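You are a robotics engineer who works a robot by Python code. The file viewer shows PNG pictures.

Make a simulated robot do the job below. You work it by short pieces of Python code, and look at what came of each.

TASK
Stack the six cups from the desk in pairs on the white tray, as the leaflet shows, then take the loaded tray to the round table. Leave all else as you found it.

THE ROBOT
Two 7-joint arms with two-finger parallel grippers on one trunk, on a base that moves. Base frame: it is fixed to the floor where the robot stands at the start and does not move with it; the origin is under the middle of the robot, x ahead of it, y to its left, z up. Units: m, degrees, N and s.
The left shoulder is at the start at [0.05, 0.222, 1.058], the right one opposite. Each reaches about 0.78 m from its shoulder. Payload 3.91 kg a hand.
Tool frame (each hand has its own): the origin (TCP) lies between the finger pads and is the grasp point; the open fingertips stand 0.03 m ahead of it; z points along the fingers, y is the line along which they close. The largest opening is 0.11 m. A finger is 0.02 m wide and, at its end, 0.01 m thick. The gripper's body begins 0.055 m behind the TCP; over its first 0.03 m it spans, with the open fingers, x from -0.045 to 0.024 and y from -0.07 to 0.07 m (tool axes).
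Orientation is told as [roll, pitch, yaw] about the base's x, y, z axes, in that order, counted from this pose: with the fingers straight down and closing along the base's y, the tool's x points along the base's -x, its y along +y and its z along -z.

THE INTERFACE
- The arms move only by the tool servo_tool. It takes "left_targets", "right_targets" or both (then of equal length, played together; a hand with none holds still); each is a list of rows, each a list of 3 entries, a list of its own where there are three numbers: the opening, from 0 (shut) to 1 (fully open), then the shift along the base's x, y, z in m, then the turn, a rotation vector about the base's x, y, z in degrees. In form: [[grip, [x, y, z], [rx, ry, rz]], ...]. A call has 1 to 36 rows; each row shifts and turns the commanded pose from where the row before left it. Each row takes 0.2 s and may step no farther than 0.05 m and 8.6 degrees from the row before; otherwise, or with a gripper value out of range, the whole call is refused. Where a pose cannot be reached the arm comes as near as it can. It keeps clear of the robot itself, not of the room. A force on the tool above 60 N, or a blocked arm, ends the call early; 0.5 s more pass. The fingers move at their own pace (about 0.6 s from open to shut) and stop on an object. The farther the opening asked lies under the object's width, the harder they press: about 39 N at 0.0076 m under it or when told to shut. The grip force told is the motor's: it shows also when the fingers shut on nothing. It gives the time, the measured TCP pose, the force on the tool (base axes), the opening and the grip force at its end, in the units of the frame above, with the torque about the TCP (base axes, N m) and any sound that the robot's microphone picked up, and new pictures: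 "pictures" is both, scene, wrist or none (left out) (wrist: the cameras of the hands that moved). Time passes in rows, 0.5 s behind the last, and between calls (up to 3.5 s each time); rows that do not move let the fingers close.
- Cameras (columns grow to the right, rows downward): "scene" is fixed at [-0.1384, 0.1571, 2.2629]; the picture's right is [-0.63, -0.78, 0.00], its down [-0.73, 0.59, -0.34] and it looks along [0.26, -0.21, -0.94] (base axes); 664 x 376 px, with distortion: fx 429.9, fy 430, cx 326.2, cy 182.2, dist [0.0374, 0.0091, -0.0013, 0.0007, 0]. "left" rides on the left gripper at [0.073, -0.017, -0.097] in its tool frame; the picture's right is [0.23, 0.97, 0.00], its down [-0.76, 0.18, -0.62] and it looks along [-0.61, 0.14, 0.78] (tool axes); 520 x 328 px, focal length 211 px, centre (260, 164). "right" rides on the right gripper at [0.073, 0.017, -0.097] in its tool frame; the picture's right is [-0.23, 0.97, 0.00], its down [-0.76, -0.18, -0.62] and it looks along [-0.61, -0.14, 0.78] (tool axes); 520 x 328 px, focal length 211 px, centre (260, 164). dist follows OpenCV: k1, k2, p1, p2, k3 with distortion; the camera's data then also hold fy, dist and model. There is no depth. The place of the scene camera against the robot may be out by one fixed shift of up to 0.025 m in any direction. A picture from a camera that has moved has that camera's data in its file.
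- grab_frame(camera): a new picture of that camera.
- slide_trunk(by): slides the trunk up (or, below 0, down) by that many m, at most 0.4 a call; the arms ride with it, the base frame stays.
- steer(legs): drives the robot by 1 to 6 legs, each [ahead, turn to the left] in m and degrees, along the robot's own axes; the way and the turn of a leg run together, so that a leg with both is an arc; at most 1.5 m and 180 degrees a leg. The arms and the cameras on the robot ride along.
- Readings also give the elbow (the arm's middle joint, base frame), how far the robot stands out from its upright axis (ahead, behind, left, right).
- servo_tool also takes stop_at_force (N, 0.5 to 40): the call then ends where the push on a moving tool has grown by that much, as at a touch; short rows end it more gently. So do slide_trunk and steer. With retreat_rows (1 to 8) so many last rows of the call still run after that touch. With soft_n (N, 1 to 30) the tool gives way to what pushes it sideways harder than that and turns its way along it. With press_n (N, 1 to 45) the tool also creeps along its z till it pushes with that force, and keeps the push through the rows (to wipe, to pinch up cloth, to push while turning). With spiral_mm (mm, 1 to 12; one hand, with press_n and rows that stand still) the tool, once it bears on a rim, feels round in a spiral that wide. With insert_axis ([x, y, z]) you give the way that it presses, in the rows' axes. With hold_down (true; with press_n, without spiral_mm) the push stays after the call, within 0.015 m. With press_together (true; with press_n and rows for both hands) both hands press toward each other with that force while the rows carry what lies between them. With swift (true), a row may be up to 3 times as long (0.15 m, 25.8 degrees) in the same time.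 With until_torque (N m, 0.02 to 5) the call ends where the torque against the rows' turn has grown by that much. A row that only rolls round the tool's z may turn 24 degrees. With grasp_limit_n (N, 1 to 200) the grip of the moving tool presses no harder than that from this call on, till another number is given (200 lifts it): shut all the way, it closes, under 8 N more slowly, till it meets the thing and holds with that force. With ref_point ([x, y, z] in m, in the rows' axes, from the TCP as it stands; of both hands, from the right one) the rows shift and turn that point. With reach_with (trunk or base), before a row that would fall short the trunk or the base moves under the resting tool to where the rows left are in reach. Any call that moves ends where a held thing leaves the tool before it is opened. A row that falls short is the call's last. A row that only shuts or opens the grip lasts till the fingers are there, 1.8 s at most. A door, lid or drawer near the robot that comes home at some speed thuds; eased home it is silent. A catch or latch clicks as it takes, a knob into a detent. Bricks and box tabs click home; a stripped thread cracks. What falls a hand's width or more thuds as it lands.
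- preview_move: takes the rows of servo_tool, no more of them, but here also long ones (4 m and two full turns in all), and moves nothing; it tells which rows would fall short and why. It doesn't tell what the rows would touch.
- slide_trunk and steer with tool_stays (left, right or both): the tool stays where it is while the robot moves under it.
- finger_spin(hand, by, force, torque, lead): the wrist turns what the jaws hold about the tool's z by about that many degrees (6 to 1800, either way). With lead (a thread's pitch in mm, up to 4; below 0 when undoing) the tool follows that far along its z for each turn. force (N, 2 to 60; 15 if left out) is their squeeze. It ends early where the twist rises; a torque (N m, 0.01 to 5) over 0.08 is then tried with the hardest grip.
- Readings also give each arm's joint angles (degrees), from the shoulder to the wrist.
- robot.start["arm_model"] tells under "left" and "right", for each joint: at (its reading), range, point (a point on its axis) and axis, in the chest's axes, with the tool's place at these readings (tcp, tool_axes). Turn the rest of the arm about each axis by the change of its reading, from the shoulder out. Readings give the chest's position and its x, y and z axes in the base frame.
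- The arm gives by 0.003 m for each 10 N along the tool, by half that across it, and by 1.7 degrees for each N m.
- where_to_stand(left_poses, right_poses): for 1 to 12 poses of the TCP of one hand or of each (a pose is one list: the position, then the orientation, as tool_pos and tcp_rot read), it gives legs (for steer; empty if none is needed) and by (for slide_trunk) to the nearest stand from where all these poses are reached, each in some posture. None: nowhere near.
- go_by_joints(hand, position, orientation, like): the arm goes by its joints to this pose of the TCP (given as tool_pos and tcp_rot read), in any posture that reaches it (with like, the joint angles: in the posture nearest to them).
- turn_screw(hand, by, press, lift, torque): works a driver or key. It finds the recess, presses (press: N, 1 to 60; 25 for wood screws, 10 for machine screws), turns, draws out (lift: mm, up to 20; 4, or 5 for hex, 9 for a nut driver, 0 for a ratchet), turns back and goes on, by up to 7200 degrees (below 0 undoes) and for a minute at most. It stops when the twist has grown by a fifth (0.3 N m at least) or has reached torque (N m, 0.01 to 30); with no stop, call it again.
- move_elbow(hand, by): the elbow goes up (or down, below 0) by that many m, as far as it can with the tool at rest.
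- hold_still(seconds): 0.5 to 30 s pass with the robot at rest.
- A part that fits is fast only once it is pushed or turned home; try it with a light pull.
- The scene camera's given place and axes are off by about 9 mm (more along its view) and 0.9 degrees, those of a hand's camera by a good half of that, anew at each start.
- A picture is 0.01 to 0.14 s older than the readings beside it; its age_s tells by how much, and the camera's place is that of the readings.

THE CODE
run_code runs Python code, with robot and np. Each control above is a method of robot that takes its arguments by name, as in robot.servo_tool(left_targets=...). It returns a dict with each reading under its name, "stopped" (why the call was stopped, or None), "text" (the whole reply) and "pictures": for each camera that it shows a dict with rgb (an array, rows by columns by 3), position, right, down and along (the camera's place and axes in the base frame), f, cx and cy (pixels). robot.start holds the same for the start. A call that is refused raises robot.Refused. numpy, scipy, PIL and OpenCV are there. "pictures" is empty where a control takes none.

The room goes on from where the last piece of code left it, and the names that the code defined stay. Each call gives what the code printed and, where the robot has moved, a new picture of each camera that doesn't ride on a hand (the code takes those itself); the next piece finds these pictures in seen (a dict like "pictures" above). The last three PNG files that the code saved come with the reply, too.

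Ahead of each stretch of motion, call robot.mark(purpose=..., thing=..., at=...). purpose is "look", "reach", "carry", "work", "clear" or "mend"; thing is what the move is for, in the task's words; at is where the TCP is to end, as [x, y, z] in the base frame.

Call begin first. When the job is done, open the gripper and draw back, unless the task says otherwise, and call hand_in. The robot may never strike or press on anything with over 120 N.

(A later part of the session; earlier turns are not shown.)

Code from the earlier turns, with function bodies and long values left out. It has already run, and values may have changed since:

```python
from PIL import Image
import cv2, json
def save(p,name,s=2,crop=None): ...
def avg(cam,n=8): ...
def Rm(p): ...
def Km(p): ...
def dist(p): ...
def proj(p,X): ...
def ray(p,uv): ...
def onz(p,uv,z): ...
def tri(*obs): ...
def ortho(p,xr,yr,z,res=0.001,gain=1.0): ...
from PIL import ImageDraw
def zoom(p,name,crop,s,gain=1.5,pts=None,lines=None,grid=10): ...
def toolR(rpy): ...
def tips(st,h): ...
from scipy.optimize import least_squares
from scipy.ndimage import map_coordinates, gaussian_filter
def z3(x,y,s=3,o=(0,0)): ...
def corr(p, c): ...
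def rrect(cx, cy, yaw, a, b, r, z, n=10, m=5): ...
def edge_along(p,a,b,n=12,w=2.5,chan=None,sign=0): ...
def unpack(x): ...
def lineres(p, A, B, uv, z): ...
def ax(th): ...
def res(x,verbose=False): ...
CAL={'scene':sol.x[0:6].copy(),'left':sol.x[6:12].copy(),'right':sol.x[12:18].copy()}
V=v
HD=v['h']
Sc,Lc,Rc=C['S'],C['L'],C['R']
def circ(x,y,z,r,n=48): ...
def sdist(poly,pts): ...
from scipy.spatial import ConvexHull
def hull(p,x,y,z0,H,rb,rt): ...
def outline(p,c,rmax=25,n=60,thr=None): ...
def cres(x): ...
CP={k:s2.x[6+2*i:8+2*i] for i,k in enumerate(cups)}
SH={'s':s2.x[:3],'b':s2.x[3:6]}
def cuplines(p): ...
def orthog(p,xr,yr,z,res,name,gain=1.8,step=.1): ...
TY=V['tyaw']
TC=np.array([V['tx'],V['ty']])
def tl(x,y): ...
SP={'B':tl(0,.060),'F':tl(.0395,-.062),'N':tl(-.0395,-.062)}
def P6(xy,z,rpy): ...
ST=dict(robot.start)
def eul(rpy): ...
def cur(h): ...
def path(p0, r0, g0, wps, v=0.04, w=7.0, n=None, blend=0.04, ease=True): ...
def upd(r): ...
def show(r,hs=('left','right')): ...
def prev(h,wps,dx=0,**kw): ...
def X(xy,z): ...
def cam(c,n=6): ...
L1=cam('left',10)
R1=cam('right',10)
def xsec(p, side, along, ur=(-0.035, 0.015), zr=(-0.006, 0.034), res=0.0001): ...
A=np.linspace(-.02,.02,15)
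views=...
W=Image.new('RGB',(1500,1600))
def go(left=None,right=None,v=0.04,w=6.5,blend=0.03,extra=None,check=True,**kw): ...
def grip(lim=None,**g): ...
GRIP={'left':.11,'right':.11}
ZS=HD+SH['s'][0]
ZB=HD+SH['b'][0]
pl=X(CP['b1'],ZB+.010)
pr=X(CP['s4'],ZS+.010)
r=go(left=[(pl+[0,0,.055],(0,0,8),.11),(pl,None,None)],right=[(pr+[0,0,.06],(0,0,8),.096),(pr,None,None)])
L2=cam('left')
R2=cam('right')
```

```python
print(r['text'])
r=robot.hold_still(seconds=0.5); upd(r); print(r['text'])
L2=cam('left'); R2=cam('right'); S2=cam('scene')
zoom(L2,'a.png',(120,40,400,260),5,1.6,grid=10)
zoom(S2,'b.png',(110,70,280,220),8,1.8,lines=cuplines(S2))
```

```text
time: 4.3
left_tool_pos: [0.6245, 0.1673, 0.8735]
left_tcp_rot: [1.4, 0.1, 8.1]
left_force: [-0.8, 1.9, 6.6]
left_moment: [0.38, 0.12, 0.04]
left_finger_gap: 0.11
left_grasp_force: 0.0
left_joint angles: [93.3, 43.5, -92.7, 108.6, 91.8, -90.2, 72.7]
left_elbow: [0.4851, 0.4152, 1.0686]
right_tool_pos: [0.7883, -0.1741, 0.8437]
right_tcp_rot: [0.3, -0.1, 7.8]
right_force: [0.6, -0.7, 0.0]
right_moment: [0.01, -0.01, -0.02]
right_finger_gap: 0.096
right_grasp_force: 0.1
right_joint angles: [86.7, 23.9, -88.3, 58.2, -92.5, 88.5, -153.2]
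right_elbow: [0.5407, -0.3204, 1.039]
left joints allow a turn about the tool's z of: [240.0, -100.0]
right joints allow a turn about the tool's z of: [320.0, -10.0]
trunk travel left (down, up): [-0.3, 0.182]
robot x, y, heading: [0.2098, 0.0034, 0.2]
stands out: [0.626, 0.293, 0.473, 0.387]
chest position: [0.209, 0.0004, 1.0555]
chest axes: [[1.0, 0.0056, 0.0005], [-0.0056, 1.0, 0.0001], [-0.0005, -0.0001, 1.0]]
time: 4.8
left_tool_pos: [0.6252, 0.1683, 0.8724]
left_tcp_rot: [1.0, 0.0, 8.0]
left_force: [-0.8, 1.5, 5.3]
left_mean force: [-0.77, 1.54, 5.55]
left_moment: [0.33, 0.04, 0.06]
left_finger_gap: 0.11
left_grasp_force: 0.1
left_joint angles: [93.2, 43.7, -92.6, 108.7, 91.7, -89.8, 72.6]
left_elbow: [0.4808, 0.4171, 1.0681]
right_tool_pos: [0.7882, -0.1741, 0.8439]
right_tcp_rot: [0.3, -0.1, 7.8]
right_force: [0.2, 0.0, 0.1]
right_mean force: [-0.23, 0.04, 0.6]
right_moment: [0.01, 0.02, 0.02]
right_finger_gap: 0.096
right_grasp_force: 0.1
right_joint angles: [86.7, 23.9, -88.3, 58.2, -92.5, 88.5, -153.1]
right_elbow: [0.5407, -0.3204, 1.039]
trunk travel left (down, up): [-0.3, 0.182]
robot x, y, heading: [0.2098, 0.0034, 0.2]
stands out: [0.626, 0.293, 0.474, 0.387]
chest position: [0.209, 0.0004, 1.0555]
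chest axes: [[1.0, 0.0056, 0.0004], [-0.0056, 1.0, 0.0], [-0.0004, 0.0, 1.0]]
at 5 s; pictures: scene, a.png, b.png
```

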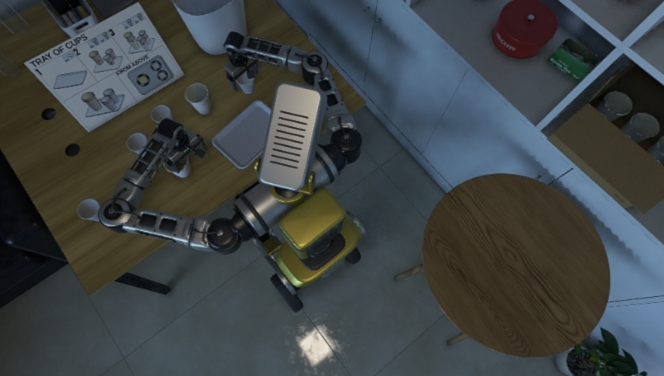

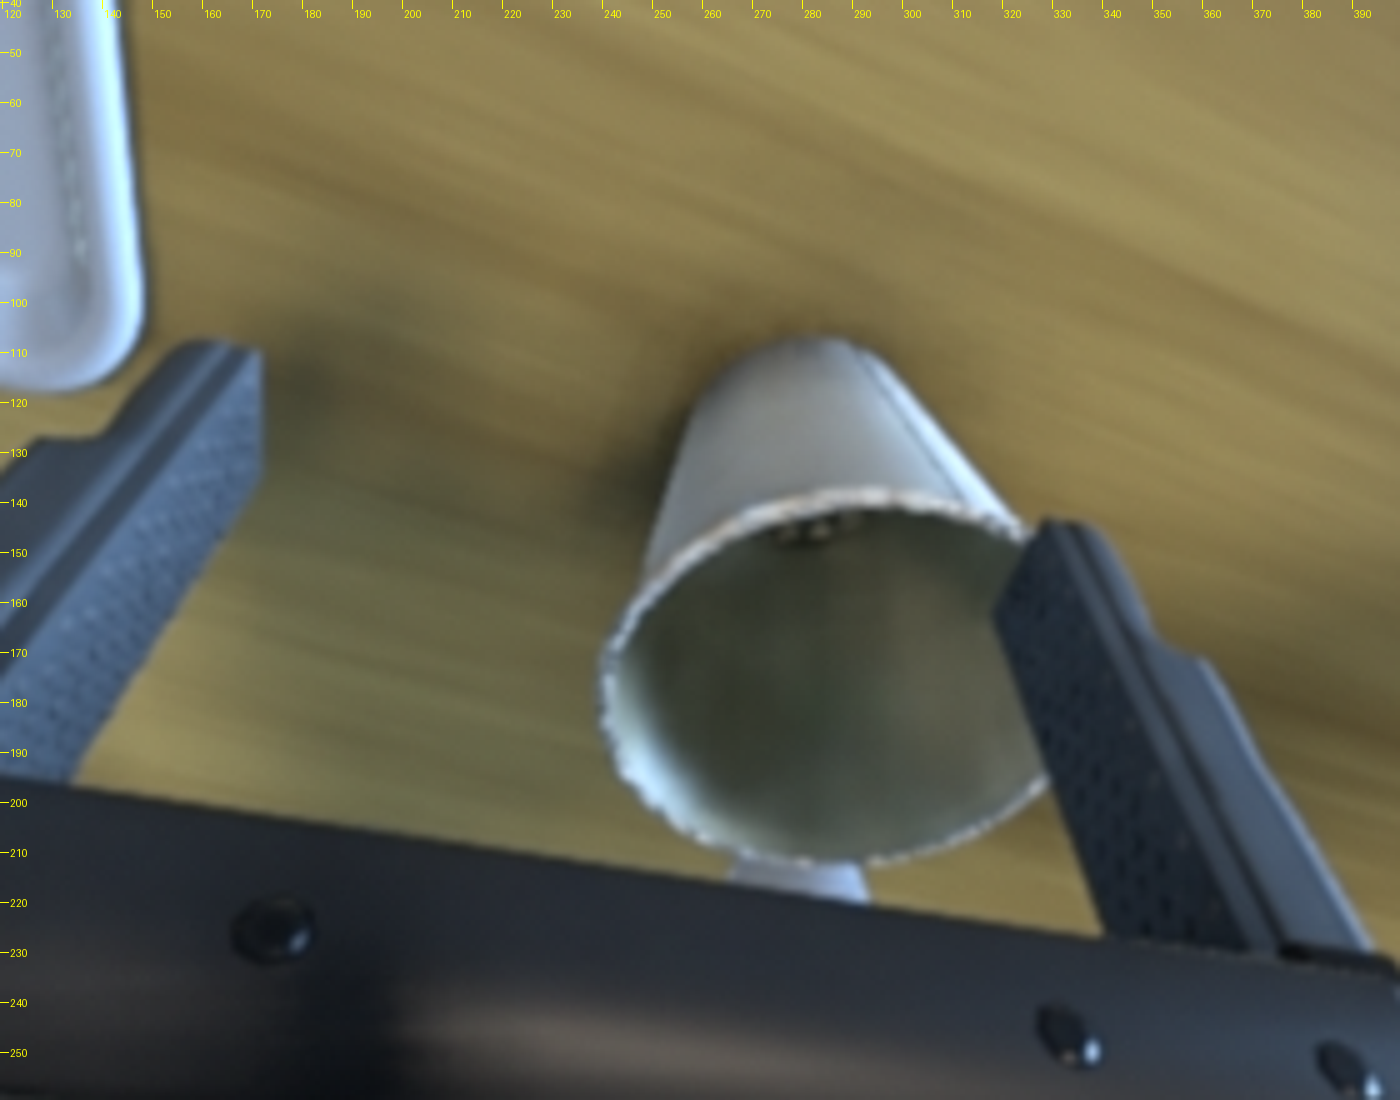

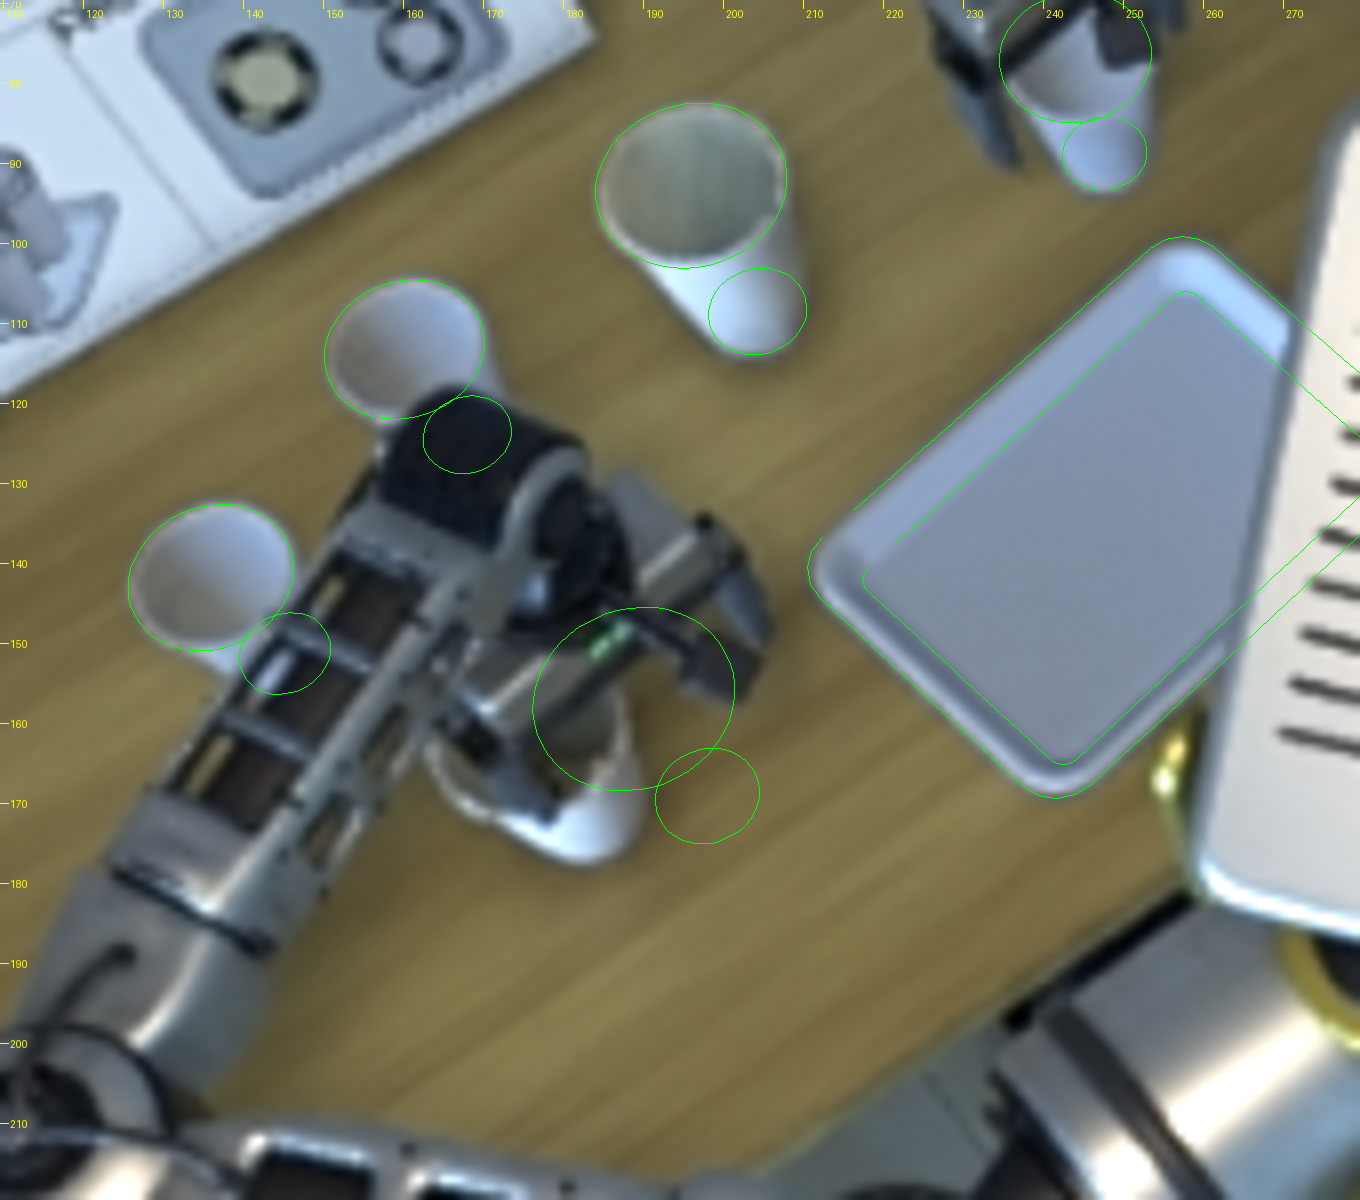

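```python
o=(120,40)
rimpts=np.array([z3(a,b,5,o) for a,b in [(600,680),(610,740),(648,805),(720,850),(800,867),(900,863),(980,832),(1045,786),(637,588),(698,533),(780,499),(870,487),(950,499),(1020,530)]])
sil=np.array([z3(a,b,5,o) for a,b in [(690,410),(730,365),(780,342),(820,337),(870,345),(900,368),(645,570),(665,480),(950,430),(1010,510)]])
silS=np.array([z3(a,b,8,(110,70)) for a,b in [(427,750),(445,795),(480,820),(540,850),(580,864),(620,852),(643,810),(636,750)]])
def circ3(c,n,r,k=90):
    n=np.array(n)/np.linalg.norm(n); a=np.cross(n,[0,1,0]); a/=np.linalg.norm(a); b=np.cross(n,a); t=np.linspace(0,2*np.pi,k,endpoint=False)
    return c+r*(np.outer(np.cos(t),a)+np.outer(np.sin(t),b))
def cup3(p,c,n,H,rb,rt):
    n=np.array(n)/np.linalg.norm(n); A=proj(p,circ3(c,n,rb)); B=proj(p,circ3(c+H*n,n,rt)); P=np.vstack([A,B]); return A,B,P[ConvexHull(P).vertices]
def f(x):
    c=x[:3]; n=[x[3],x[4],1]
    A,B,Hh=cup3(L2,c,n,SH['b'][0],.026,.0428); A2,B2,H2=cup3(S2,c,n,SH['b'][0],.025,.0428)
    return np.r_[sdist(B,rimpts),sdist(Hh,sil),2*sdist(H2,silS)]
s=least_squares(f,[.655,.21,HD,0,0],x_scale=.01,loss='soft_l1'); print(s.x,np.round(s.fun,1),np.degrees(np.arctan(np.hypot(*s.x[3:]))))
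c=s.x[:3]; n=np.r_[s.x[3:],1]; n/=np.linalg.norm(n); print('rim centre',c+n*SH['b'][0])
A,B,_=cup3(L2,c,n,SH['b'][0],.026,.0428); zoom(L2,'a.png',(120,40,400,260),4,1.6,lines=[A,B])
A,B,_=cup3(S2,c,n,SH['b'][0],.026,.0428); zoom(S2,'b.png',(140,120,220,200),10,1.6,lines=[A,B],pts=proj(S2,tips(ST,'left')))
print(tips(ST,'left')); print('lowest base',circ3(c,n,.026)[:,2].min())
```

```text
[ 0.66220055  0.21754473  0.72084666 -0.03908239 -0.04248949] [ 0.1 -0.5  0.2 -0.1 -0.5 -0.1 -0.3  0.2  0.3  0.3 -0.2 -0.2 -0.4 -0.2
  1.5 -1.4 -2.6 -1.9  0.9  2.1 -1.6  1.1  1.4 -0.3 -1.7  0.4  0.8 -0.7
 -1.2 -0.6  0.8  1.9] 3.3040366675733477
rim centre [0.65770223 0.21265426 0.83594499]
[[0.64268317 0.11575376 0.84144469]
 [0.64407469 0.10585259 0.84127016]
 [0.62287781 0.1129703  0.84144469]
 [0.62426933 0.10306912 0.84127016]
 [0.62737646 0.22466666 0.84336445]
 [0.62598494 0.23456783 0.84353898]
 [0.6075711  0.22188319 0.84336445]
 [0.60617958 0.23178437 0.84353898]]
lowest base 0.7193482649023756
at 5 s; pictures: a.png, b.png
```

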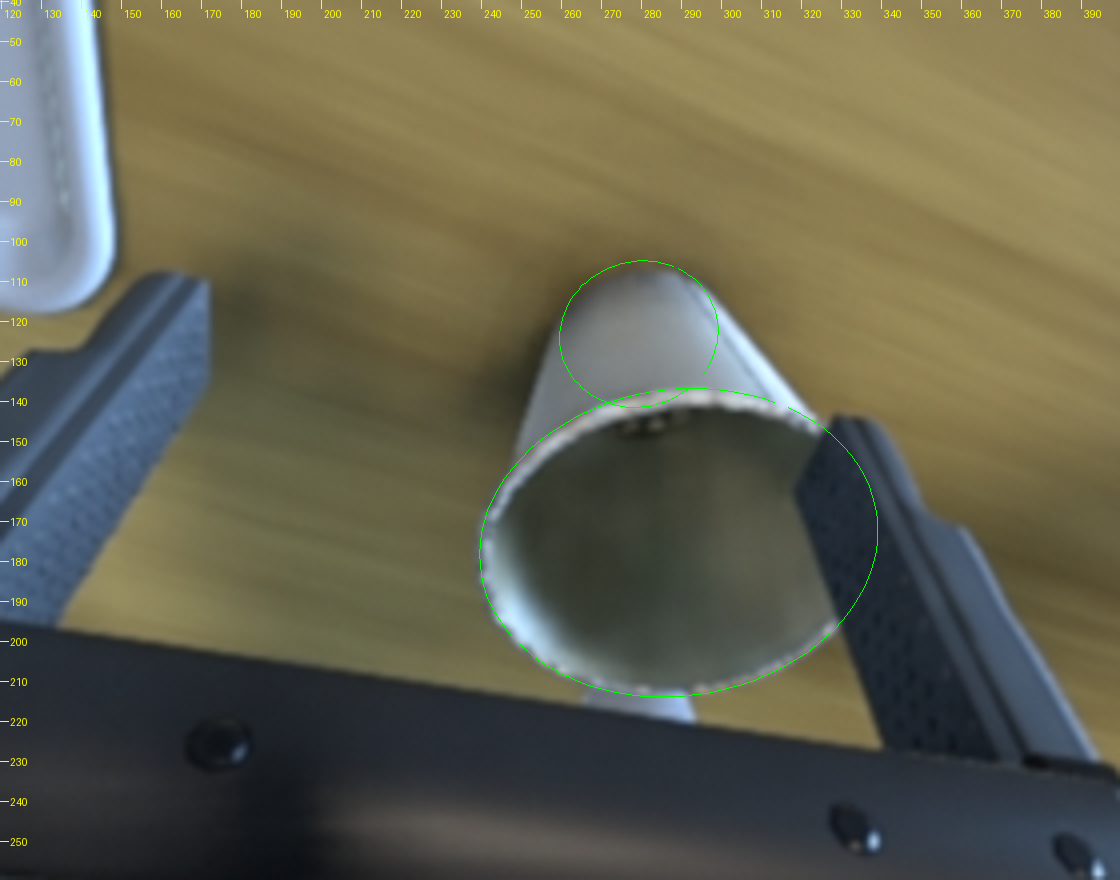

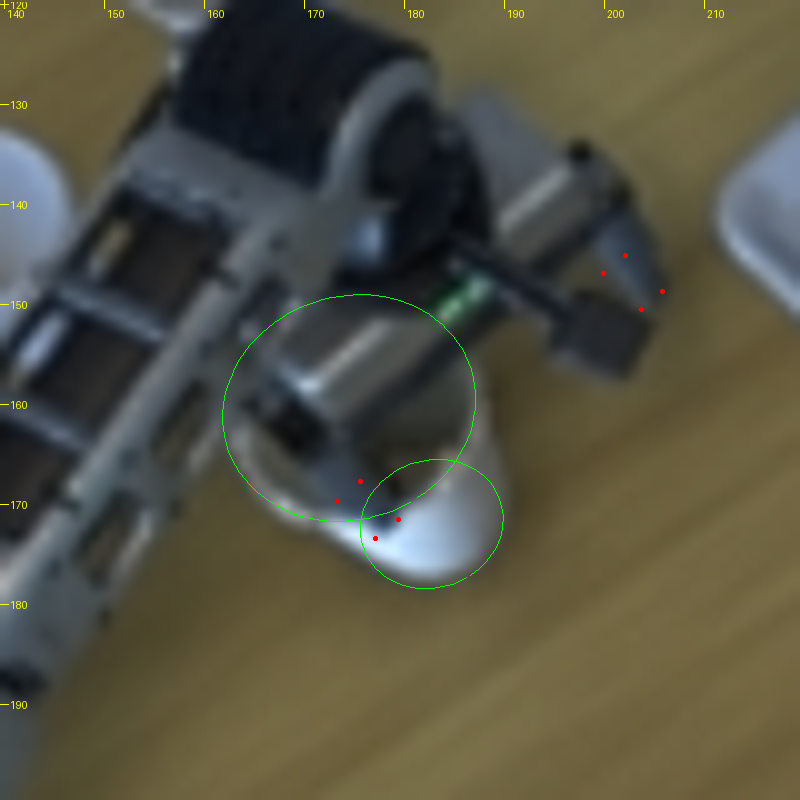

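```python
p,_,_=cur('left')
robot.mark(purpose='mend',thing='the large cup under the left fingertip',at=[float(p[0]),float(p[1]),0.915])
rows=[[1.0,[0,0,d],[0,0,0]] for d in (.002,.003,.004,.004,.004,.004,.005,.006,.007,.004)]
r=robot.servo_tool(left_targets=rows); upd(r); show(r,['left'])
L3=cam('left'); S3=cam('scene')
CP['b1']=np.array([.66,.215])
zoom(L3,'a.png',(120,40,400,260),5,1.6,lines=cuplines(L3))
zoom(S3,'b.png',(110,70,280,220),6,1.8,lines=cuplines(S3))
```

```text
t 7.2 stopped: None
left [0.626, 0.1671, 0.9143] [0.3, -0.1, 7.8] F [0.1, 0.2, -1.1] gap 0.11 gf 0.0 elb [0.4832, 0.4164, 1.0848] q [96.8, 43.8, -89.0, 108.2, 96.4, -94.0, 72.2]
  > left joints allow a turn about the tool's z of: [240.0, -100.0]
at 7 s; pictures: scene, a.png, b.png
```

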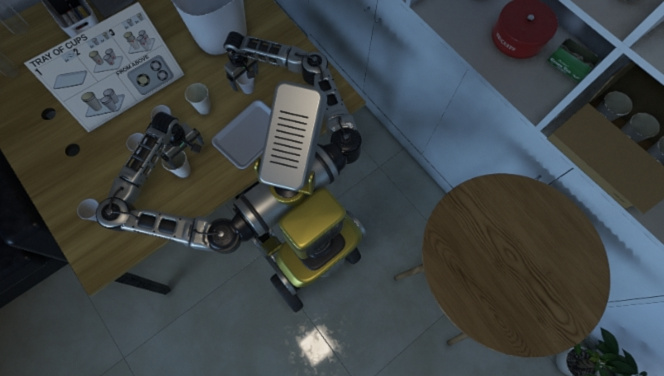

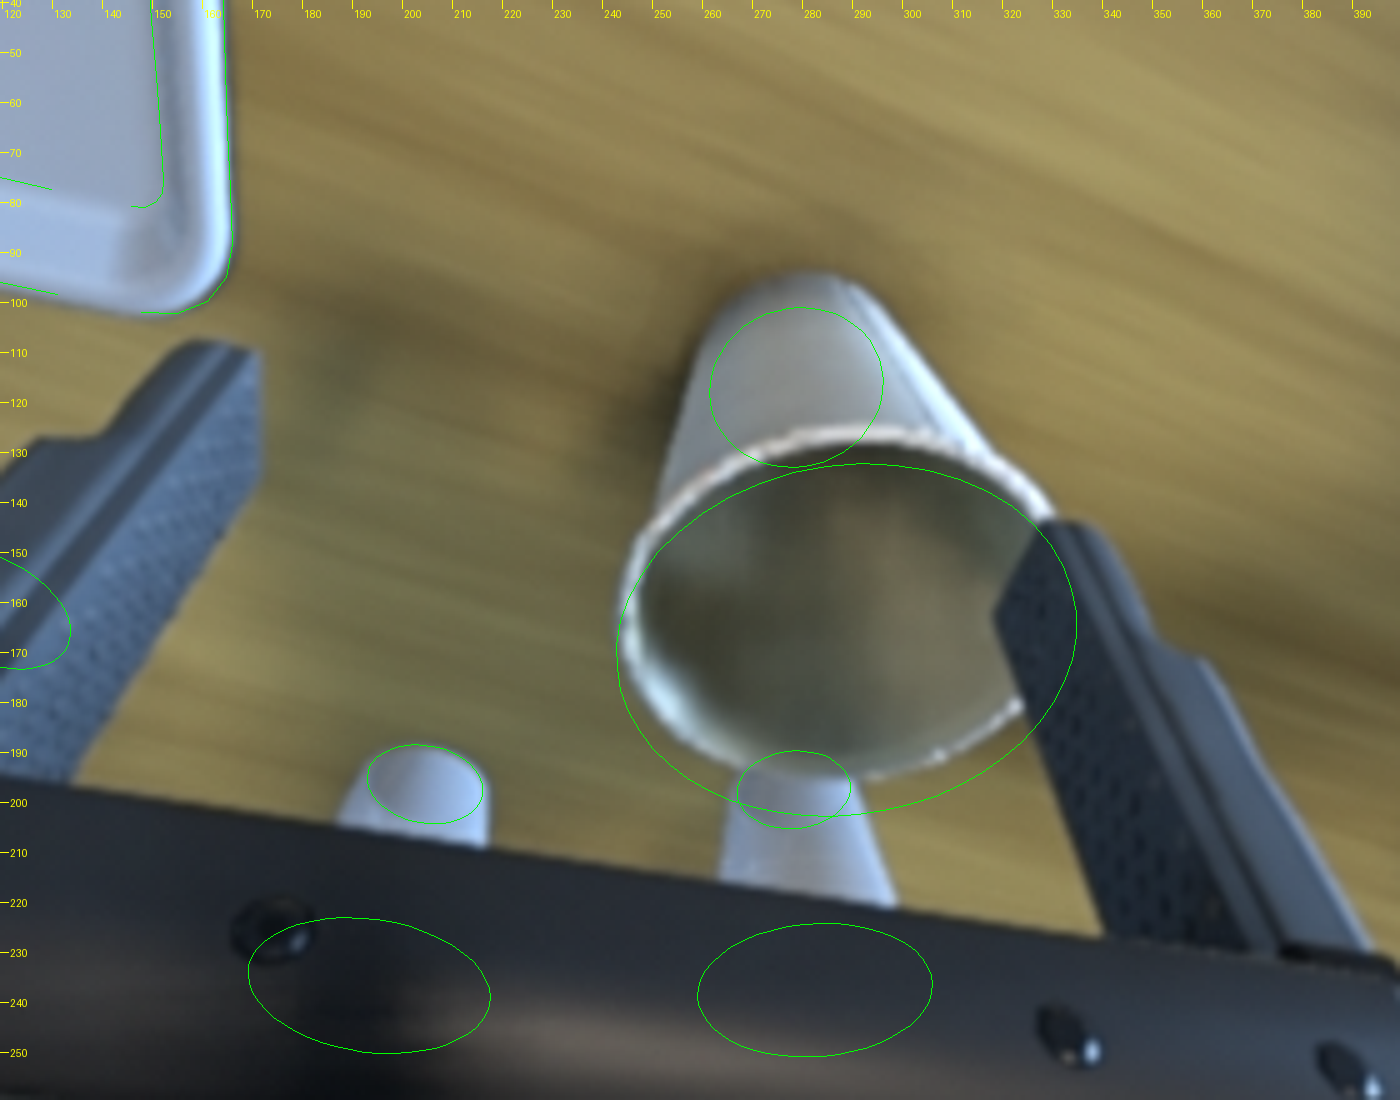

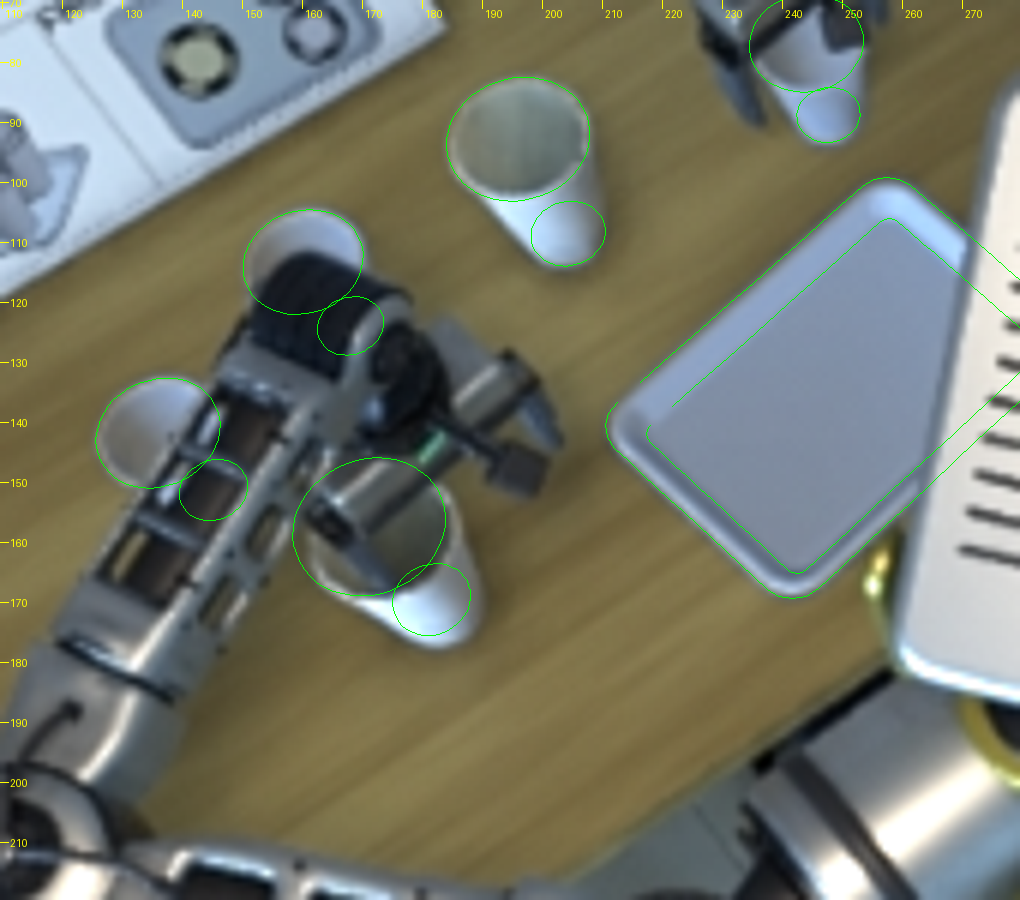

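```python
def samp(img,uv): 
    return np.stack([map_coordinates(img[...,k],[uv[...,1],uv[...,0]],order=1,mode='nearest') for k in range(3)],-1)
def silpts(p,poly,w=5,step=3.):
    # edge points near the polygon where the desk (yellow) lies outside and a light thing inside
    P=np.vstack([poly,poly[:1]]); d=np.r_[0,np.cumsum(np.linalg.norm(np.diff(P,axis=0),axis=1))]
    s=np.arange(0,d[-1],step); f=lambda s:np.c_[np.interp(s%d[-1],d,P[:,0]),np.interp(s%d[-1],d,P[:,1])]
    Q=f(s); T=f(s+1.5)-f(s-1.5); T/=np.linalg.norm(T,axis=1,keepdims=True); N=np.c_[T[:,1],-T[:,0]]
    if ((Q-poly.mean(0))*N).sum()<0: N=-N
    ss=np.arange(-w-3,w+3.01,.2); out=[]; Hh,Ww=p['f32'].shape[:2]
    for q,n in zip(Q,N):
        if not(4<q[0]<Ww-4 and 4<q[1]<Hh-4): continue
        c=samp(p['f32'],q+np.outer(ss,n)); b=gaussian_filter(c[:,2],2.5); g=-np.gradient(b); i=np.argmax(g[15:-15])+15
        ci=c[i-8]; co=c[i+14]
        if co[0]>co[2]*1.2 and ci[2]>co[2]+25 and g[i]>1.5: out.append(q+ss[i]*n)
    return np.array(out).reshape(-1,2)
def fitcup(views,kind,xy,z0=None,free=(),ws=(6,3,2),draw=None,shape=None):
    sh=list(SH[kind] if shape is None else shape); x=np.array([xy[0],xy[1],HD if z0 is None else z0,*sh],float)
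    idx=[0,1]+[{'z':2,'H':3,'rb':4,'rt':5}[k] for k in free]
    for w in ws:
        E=[silpts(p,hull(p,*x),w=w if p['f']<300 else min(w,2),step=3 if p['f']<300 else 1.5) for p in views]
        def f(y):
            xx=x.copy(); xx[idx]=y
            return np.concatenate([sdist(hull(p,*xx),e) for p,e in zip(views,E) if len(e)])
        s=least_squares(f,x[idx],x_scale=.01,loss='cauchy',f_scale=.6); x[idx]=s.x
    print(kind,np.round(x,4),'n',[len(e) for e in E],'med',round(np.median(np.abs(s.fun)),2))
    if draw:
        p=views[0]; hh=hull(p,*x); lo=np.maximum(hh.min(0)-25,0).astype(int); hi=np.minimum(hh.max(0)+25,p['f32'].shape[1::-1]).astype(int)
        zoom(p,draw,(lo[0],lo[1],hi[0],hi[1]),5,1.5,pts=E[0],lines=[proj(p,circ(x[0],x[1],x[2],x[4])),proj(p,circ(x[0],x[1],x[2]+x[3],x[5]))])
    return x
xs=fitcup([R2,R1,L1,Sc],'s',CP['s4'],free=('H','rb','rt'),draw='a.png')
x1=fitcup([L2,L1,Sc],'s',CP['s1'],free=('H','rb','rt'))
xb0=fitcup([L1,R1,Sc],'b',(.624,.167),free=('H','rb','rt'))
xb2=fitcup([R1,Sc],'b',CP['b2'],free=('H','rb','rt'))
xb=fitcup([L3,S3],'b',(.652,.215),free=('H','rb','rt'),draw='b.png')
```

```text
s [ 0.7911 -0.1766  0.7463  0.0856  0.0218  0.0353] n [109, 44, 37, 44] med 0.21
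s [0.693  0.533  0.7463 0.0835 0.0229 0.0349] n [48, 47, 46] med 0.25
b [0.6259 0.1667 0.7463 0.114  0.0259 0.0421] n [81, 42, 56] med 0.2
b [0.8241 0.0082 0.7463 0.1134 0.0256 0.0425] n [45, 58] med 0.19
b [0.6544 0.2129 0.7463 0.1121 0.0269 0.0423] n [72, 40] med 0.22
at 7 s; pictures: a.png, b.png
```

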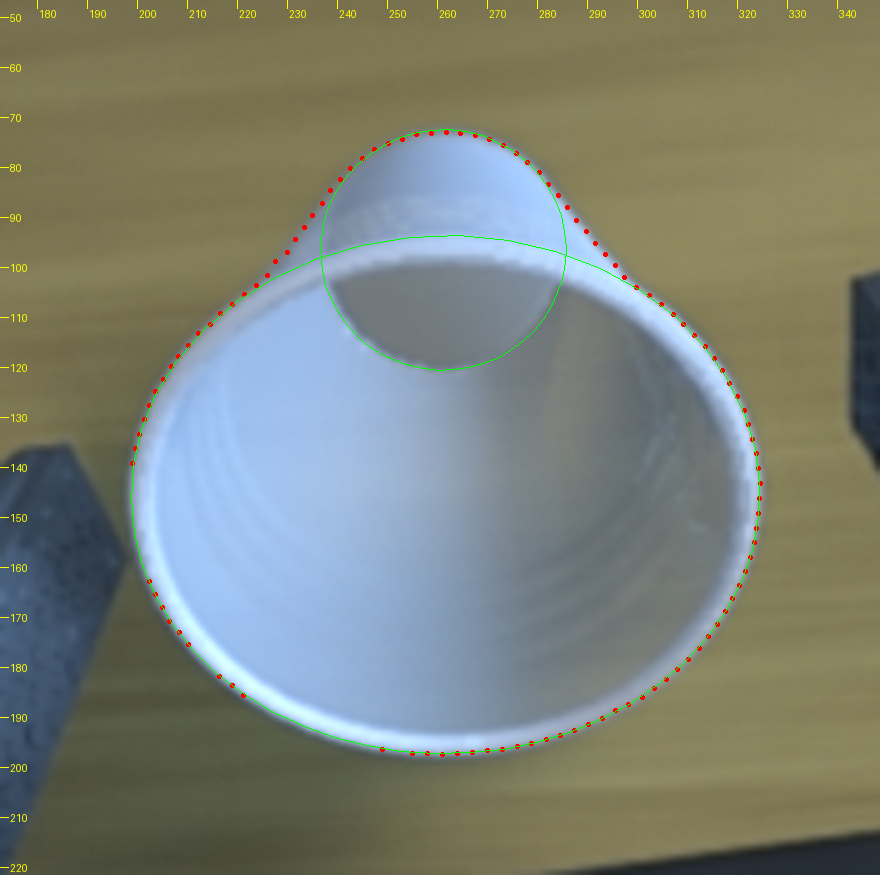

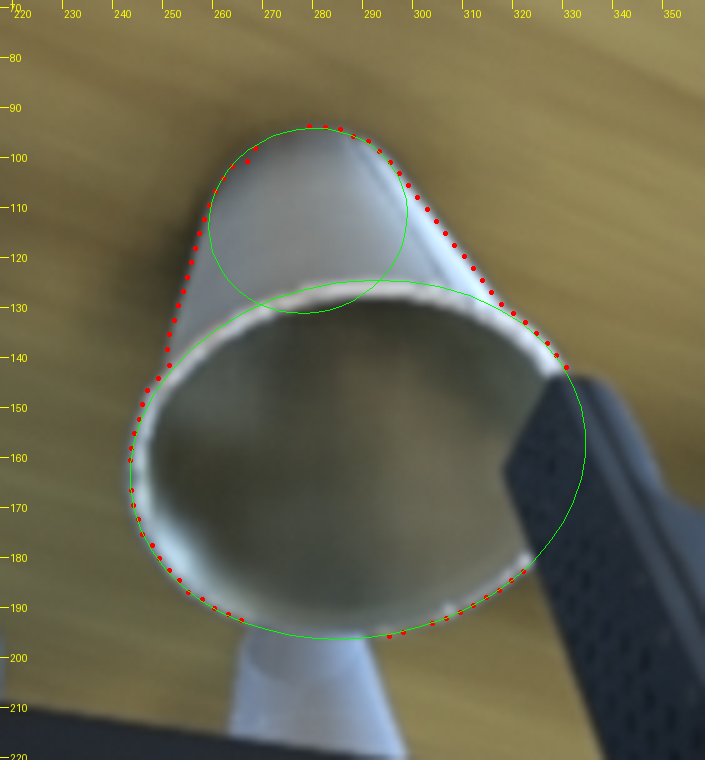

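```python
SH={'s':np.array([.085,.022,.0353]),'b':np.array([.113,.0265,.0423])}
ZS=HD+SH['s'][0]; ZB=HD+SH['b'][0]
CP['b1']=xb[:2].copy(); CP['s4']=xs[:2].copy(); CP['s1']=x1[:2].copy(); CP['b2']=xb2[:2].copy()
pl=X(CP['b1'],ZB+.011); pr=X(CP['s4'],ZS+.011)
robot.mark(purpose='reach',thing='the large cup',at=pl.tolist())
r=go(left=[(pl+[0,0,.04],(0,0,8),.11),(pl,None,None)],right=[(pr,(0,0,8),.088)],v=.018,blend=.012)
L4=cam('left'); R4=cam('right')
xb=fitcup([L4],'b',CP['b1'],draw='a.png',free=('H',)); xs=fitcup([R4],'s',CP['s4'],draw='b.png',free=('H',))
```

```text
rows 7
t 9.1 stopped: None
left [0.6535, 0.2126, 0.8699] [0.1, 0.1, 8.4] F [0.4, -0.3, -0.3] gap 0.11 gf 0.0 elb [0.4695, 0.434, 1.0658] q [91.6, 48.4, -91.8, 102.8, 90.9, -89.3, 62.4]
right [0.7926, -0.1792, 0.8409] [-0.3, -0.1, 8.1] F [-1.1, 0.2, -0.4] gap 0.0887 gf 0.0 elb [0.5439, -0.3219, 1.0401] q [86.4, 23.1, -88.7, 56.2, -93.0, 88.1, -154.7]
  > left joints allow a turn about the tool's z of: [230.0, -110.0]
  > right joints allow a turn about the tool's z of: [320.0, -10.0]
b [0.6557 0.2119 0.7463 0.1113 0.0265 0.0423] n [117] med 0.37
s [ 0.792  -0.177   0.7463  0.0862  0.022   0.0353] n [113] med 0.22
at 9 s; pictures: scene, a.png, b.png
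```

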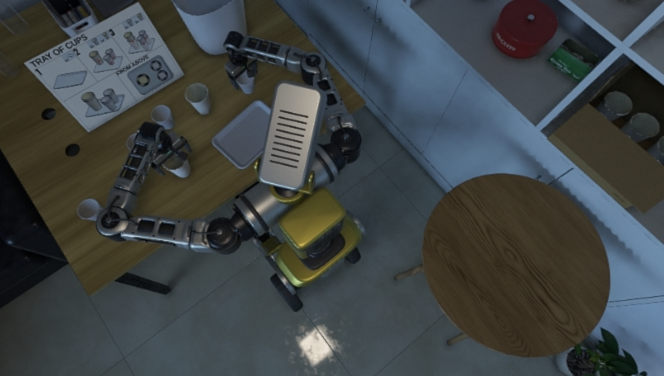

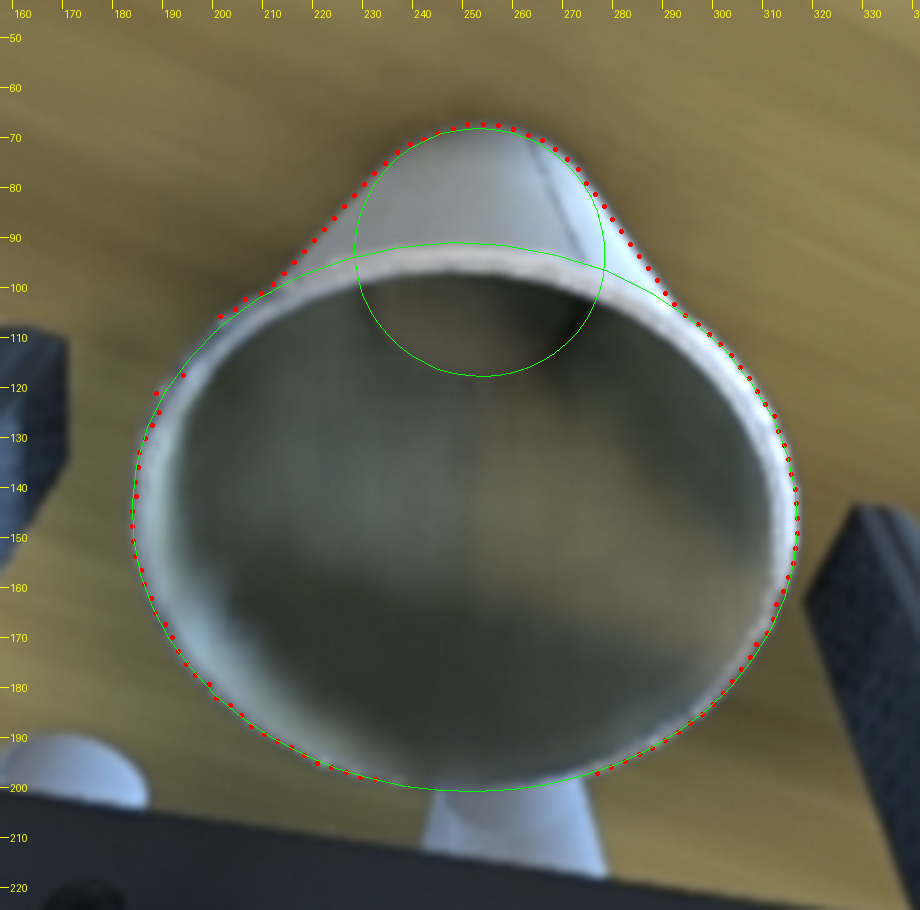

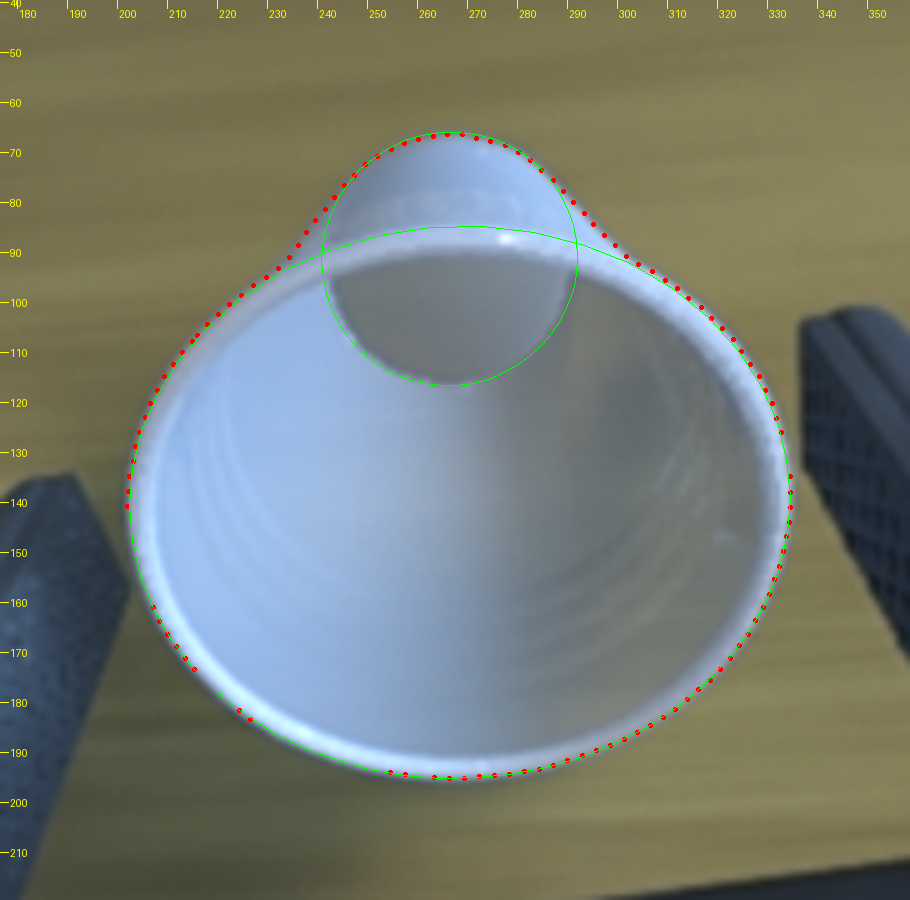

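```python
r=grip(lim=4,left=0.0,right=0.0)
L5=cam('left'); R5=cam('right')
xb=fitcup([L5],'b',xb[:2],draw='a.png',free=('H',)); xs=fitcup([R5],'s',xs[:2],draw='b.png',free=('H',))
```

```text
t 11.8 stopped: None
left [0.6537, 0.2128, 0.8708] [-0.2, 0.2, 8.3] F [0.1, 0.3, 0.3] gap 0.0773 gf 3.0 elb [0.4695, 0.434, 1.0658] q [91.6, 48.5, -91.6, 102.6, 91.3, -89.4, 62.2]
right [0.7927, -0.1793, 0.8413] [0.0, 0.2, 8.1] F [0.8, 0.1, -1.1] gap 0.0659 gf 3.0 elb [0.5399, -0.3189, 1.0412] q [86.4, 23.0, -88.6, 55.7, -92.7, 88.2, -155.1]
  > left joints allow a turn about the tool's z of: [230.0, -110.0]
  > right joints allow a turn about the tool's z of: [320.0, -10.0]
b [0.6572 0.2132 0.7463 0.1102 0.0265 0.0423] n [86] med 0.87
s [ 0.7931 -0.1783  0.7463  0.0841  0.022   0.0353] n [87] med 0.35
at 12 s; pictures: scene, a.png, b.png
```

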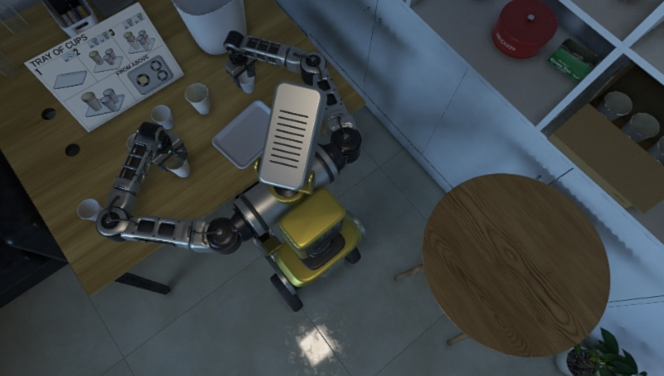

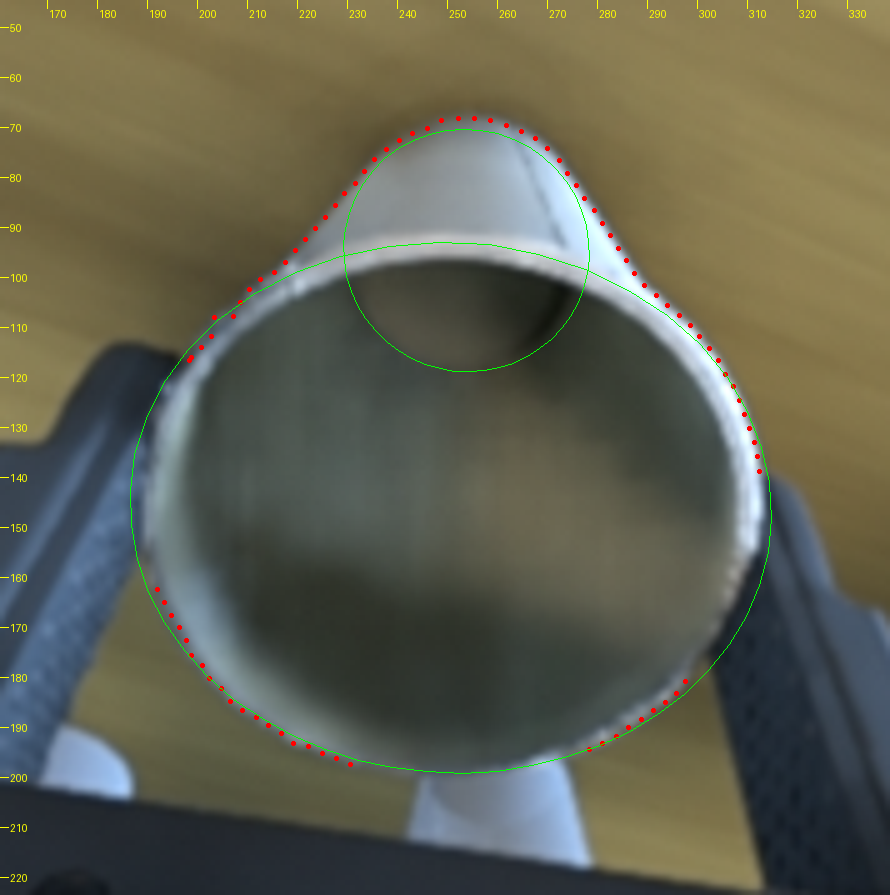

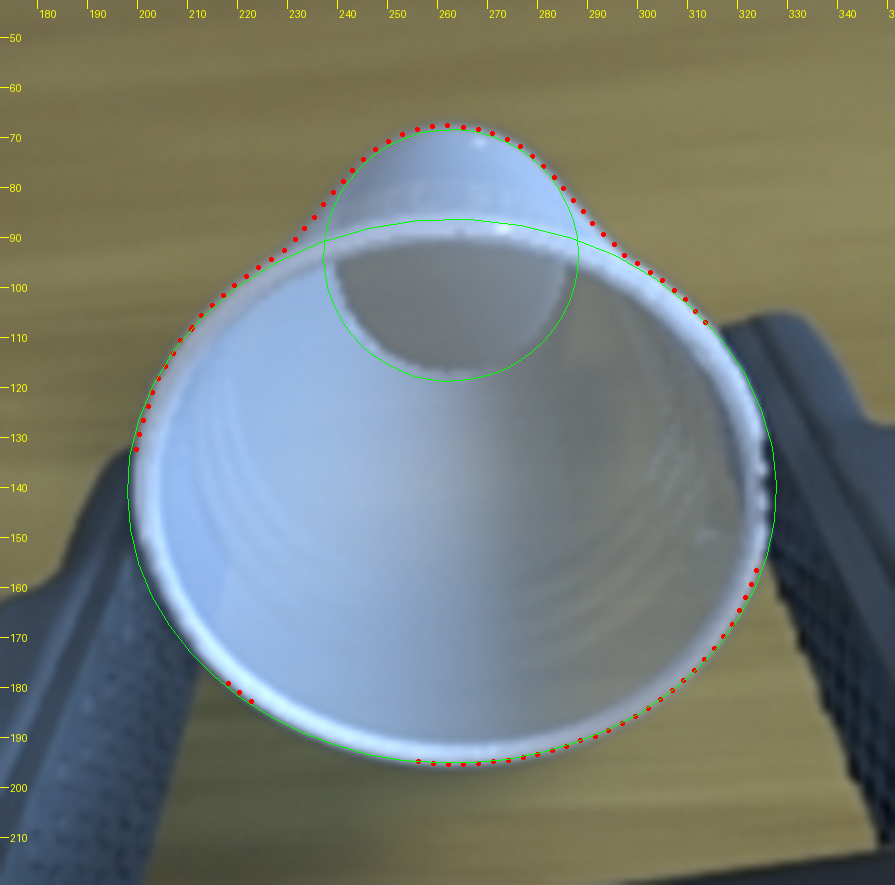

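```python
HOLD={}
p,_,_=cur('left'); HOLD['left']=np.array([.6565,.2128,HD])-p
p,_,_=cur('right'); HOLD['right']=np.array([.7927,-.178,HD])-p
print(HOLD)
ZT=HD+.0035
p,_,_=cur('left'); tgt=X(SP['B'],ZT)-HOLD['left']
robot.mark(purpose='carry',thing='the large cup, onto the tray',at=tgt.tolist())
r=go(left=[(p+[0,0,.05],None,None),(tgt+[0,0,.046],(0,0,8),None),(tgt+[0,0,.012],None,None)],v=.032,blend=.025)
L6=cam('left'); S6=cam('scene')
p,_,_=cur('left'); b=p+HOLD['left']; print('cup base',b,'goal',SP['B'])
def trayl(p): return [proj(p,rrect(TC[0],TC[1],TY,V['ta']-.0015,V['tb']-.0015,.022,HD+V['th'])),proj(p,rrect(TC[0],TC[1],TY,V['ta']-.021,V['tb']-.021,.008,HD+.003))]
def cupl(p,k,x,y,z): return [proj(p,circ(x,y,z,SH[k][1])),proj(p,circ(x,y,z+SH[k][0],SH[k][2]))]
zoom(L6,'a.png',(0,0,520,328),2,1.5,lines=trayl(L6)+cupl(L6,'b',*b),grid=20)
```

```text
{'left': array([ 0.0028    ,  0.        , -0.12447117]), 'right': array([ 0.        ,  0.0013    , -0.09497117])}
rows 12
t 14.6 stopped: None
left [0.6033, -0.0047, 0.8854] [-0.2, 0.2, 7.9] F [0.0, -0.6, -0.4] gap 0.0702 gf 3.6 elb [0.5468, 0.2777, 1.0771] q [93.8, 14.4, -91.0, 97.7, 93.8, -89.2, 90.8]
  > left joints allow a turn about the tool's z of: [260.0, -80.0]
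cup base [ 0.6061     -0.0047      0.76092883] goal [ 0.60779175 -0.00626524]
at 15 s; pictures: scene, a.png
```

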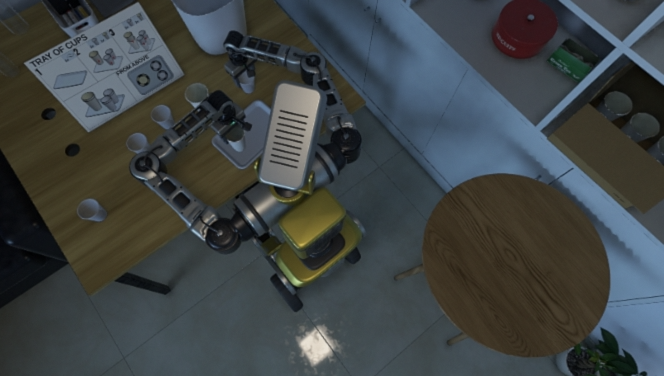

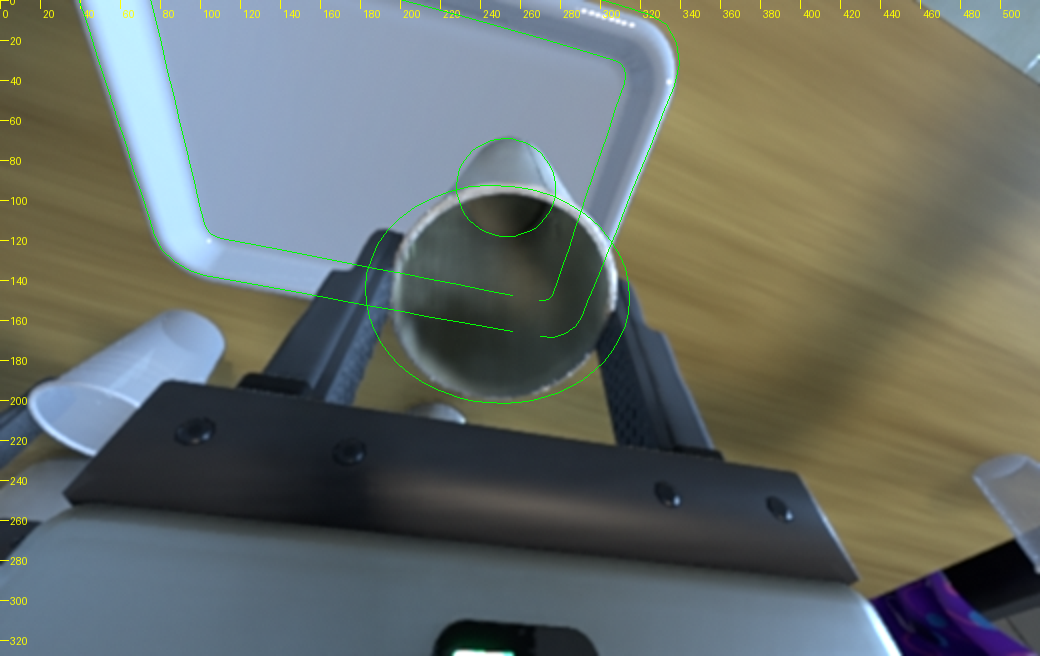

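```python
print(ST['right_finger_gap'],ST['right_grasp_force'])
r=go(left=[(tgt,None,None)],v=.005)
robot.mark(purpose='clear',thing='the large cup on the tray',at=tgt.tolist())
rows=[[g/.11,[0,0,0],[0,0,0]] for g in (.076,.084,.094,.106)]
r=robot.servo_tool(left_targets=rows); upd(r); GRIP['left']=.106; show(r)
L7=cam('left'); R7=cam('right')
p,_,_=cur('left'); b=p+HOLD['left']
zoom(L7,'a.png',(100,0,400,260),4,1.5,lines=trayl(L7)+cupl(L7,'b',*b),grid=20)
p,_,_=cur('right'); b=p+HOLD['right']
zoom(R7,'b.png',(100,0,400,260),3,1.5,lines=cupl(R7,'s',*b),grid=20)
```

```text
0.0659 2.6
rows 3
t 15.6 stopped: None
left [0.6066, -0.0081, 0.8743] [0.3, -0.1, 7.9] F [-0.5, 0.6, 0.9] gap 0.0702 gf 3.5 elb [0.5487, 0.2725, 1.0721] q [92.8, 13.4, -92.0, 96.6, 92.4, -88.6, 90.7]
  > left joints allow a turn about the tool's z of: [260.0, -80.0]
t 17.4 stopped: None
left [0.6066, -0.0081, 0.8742] [0.3, 0.0, 7.9] F [0.3, -0.6, -0.1] gap 0.1061 gf 0.0 elb [0.5487, 0.2725, 1.0721] q [92.8, 13.4, -92.0, 96.6, 92.4, -88.6, 90.7]
right [0.7927, -0.1792, 0.8413] [0.0, 0.2, 8.1] F [-0.6, -0.2, 0.2] gap 0.0659 gf 3.0 elb [0.5399, -0.3189, 1.0412] q [86.4, 23.0, -88.6, 55.7, -92.7, 88.3, -155.1]
  > left joints allow a turn about the tool's z of: [260.0, -80.0]
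at 17 s; pictures: scene, a.png, b.png
```

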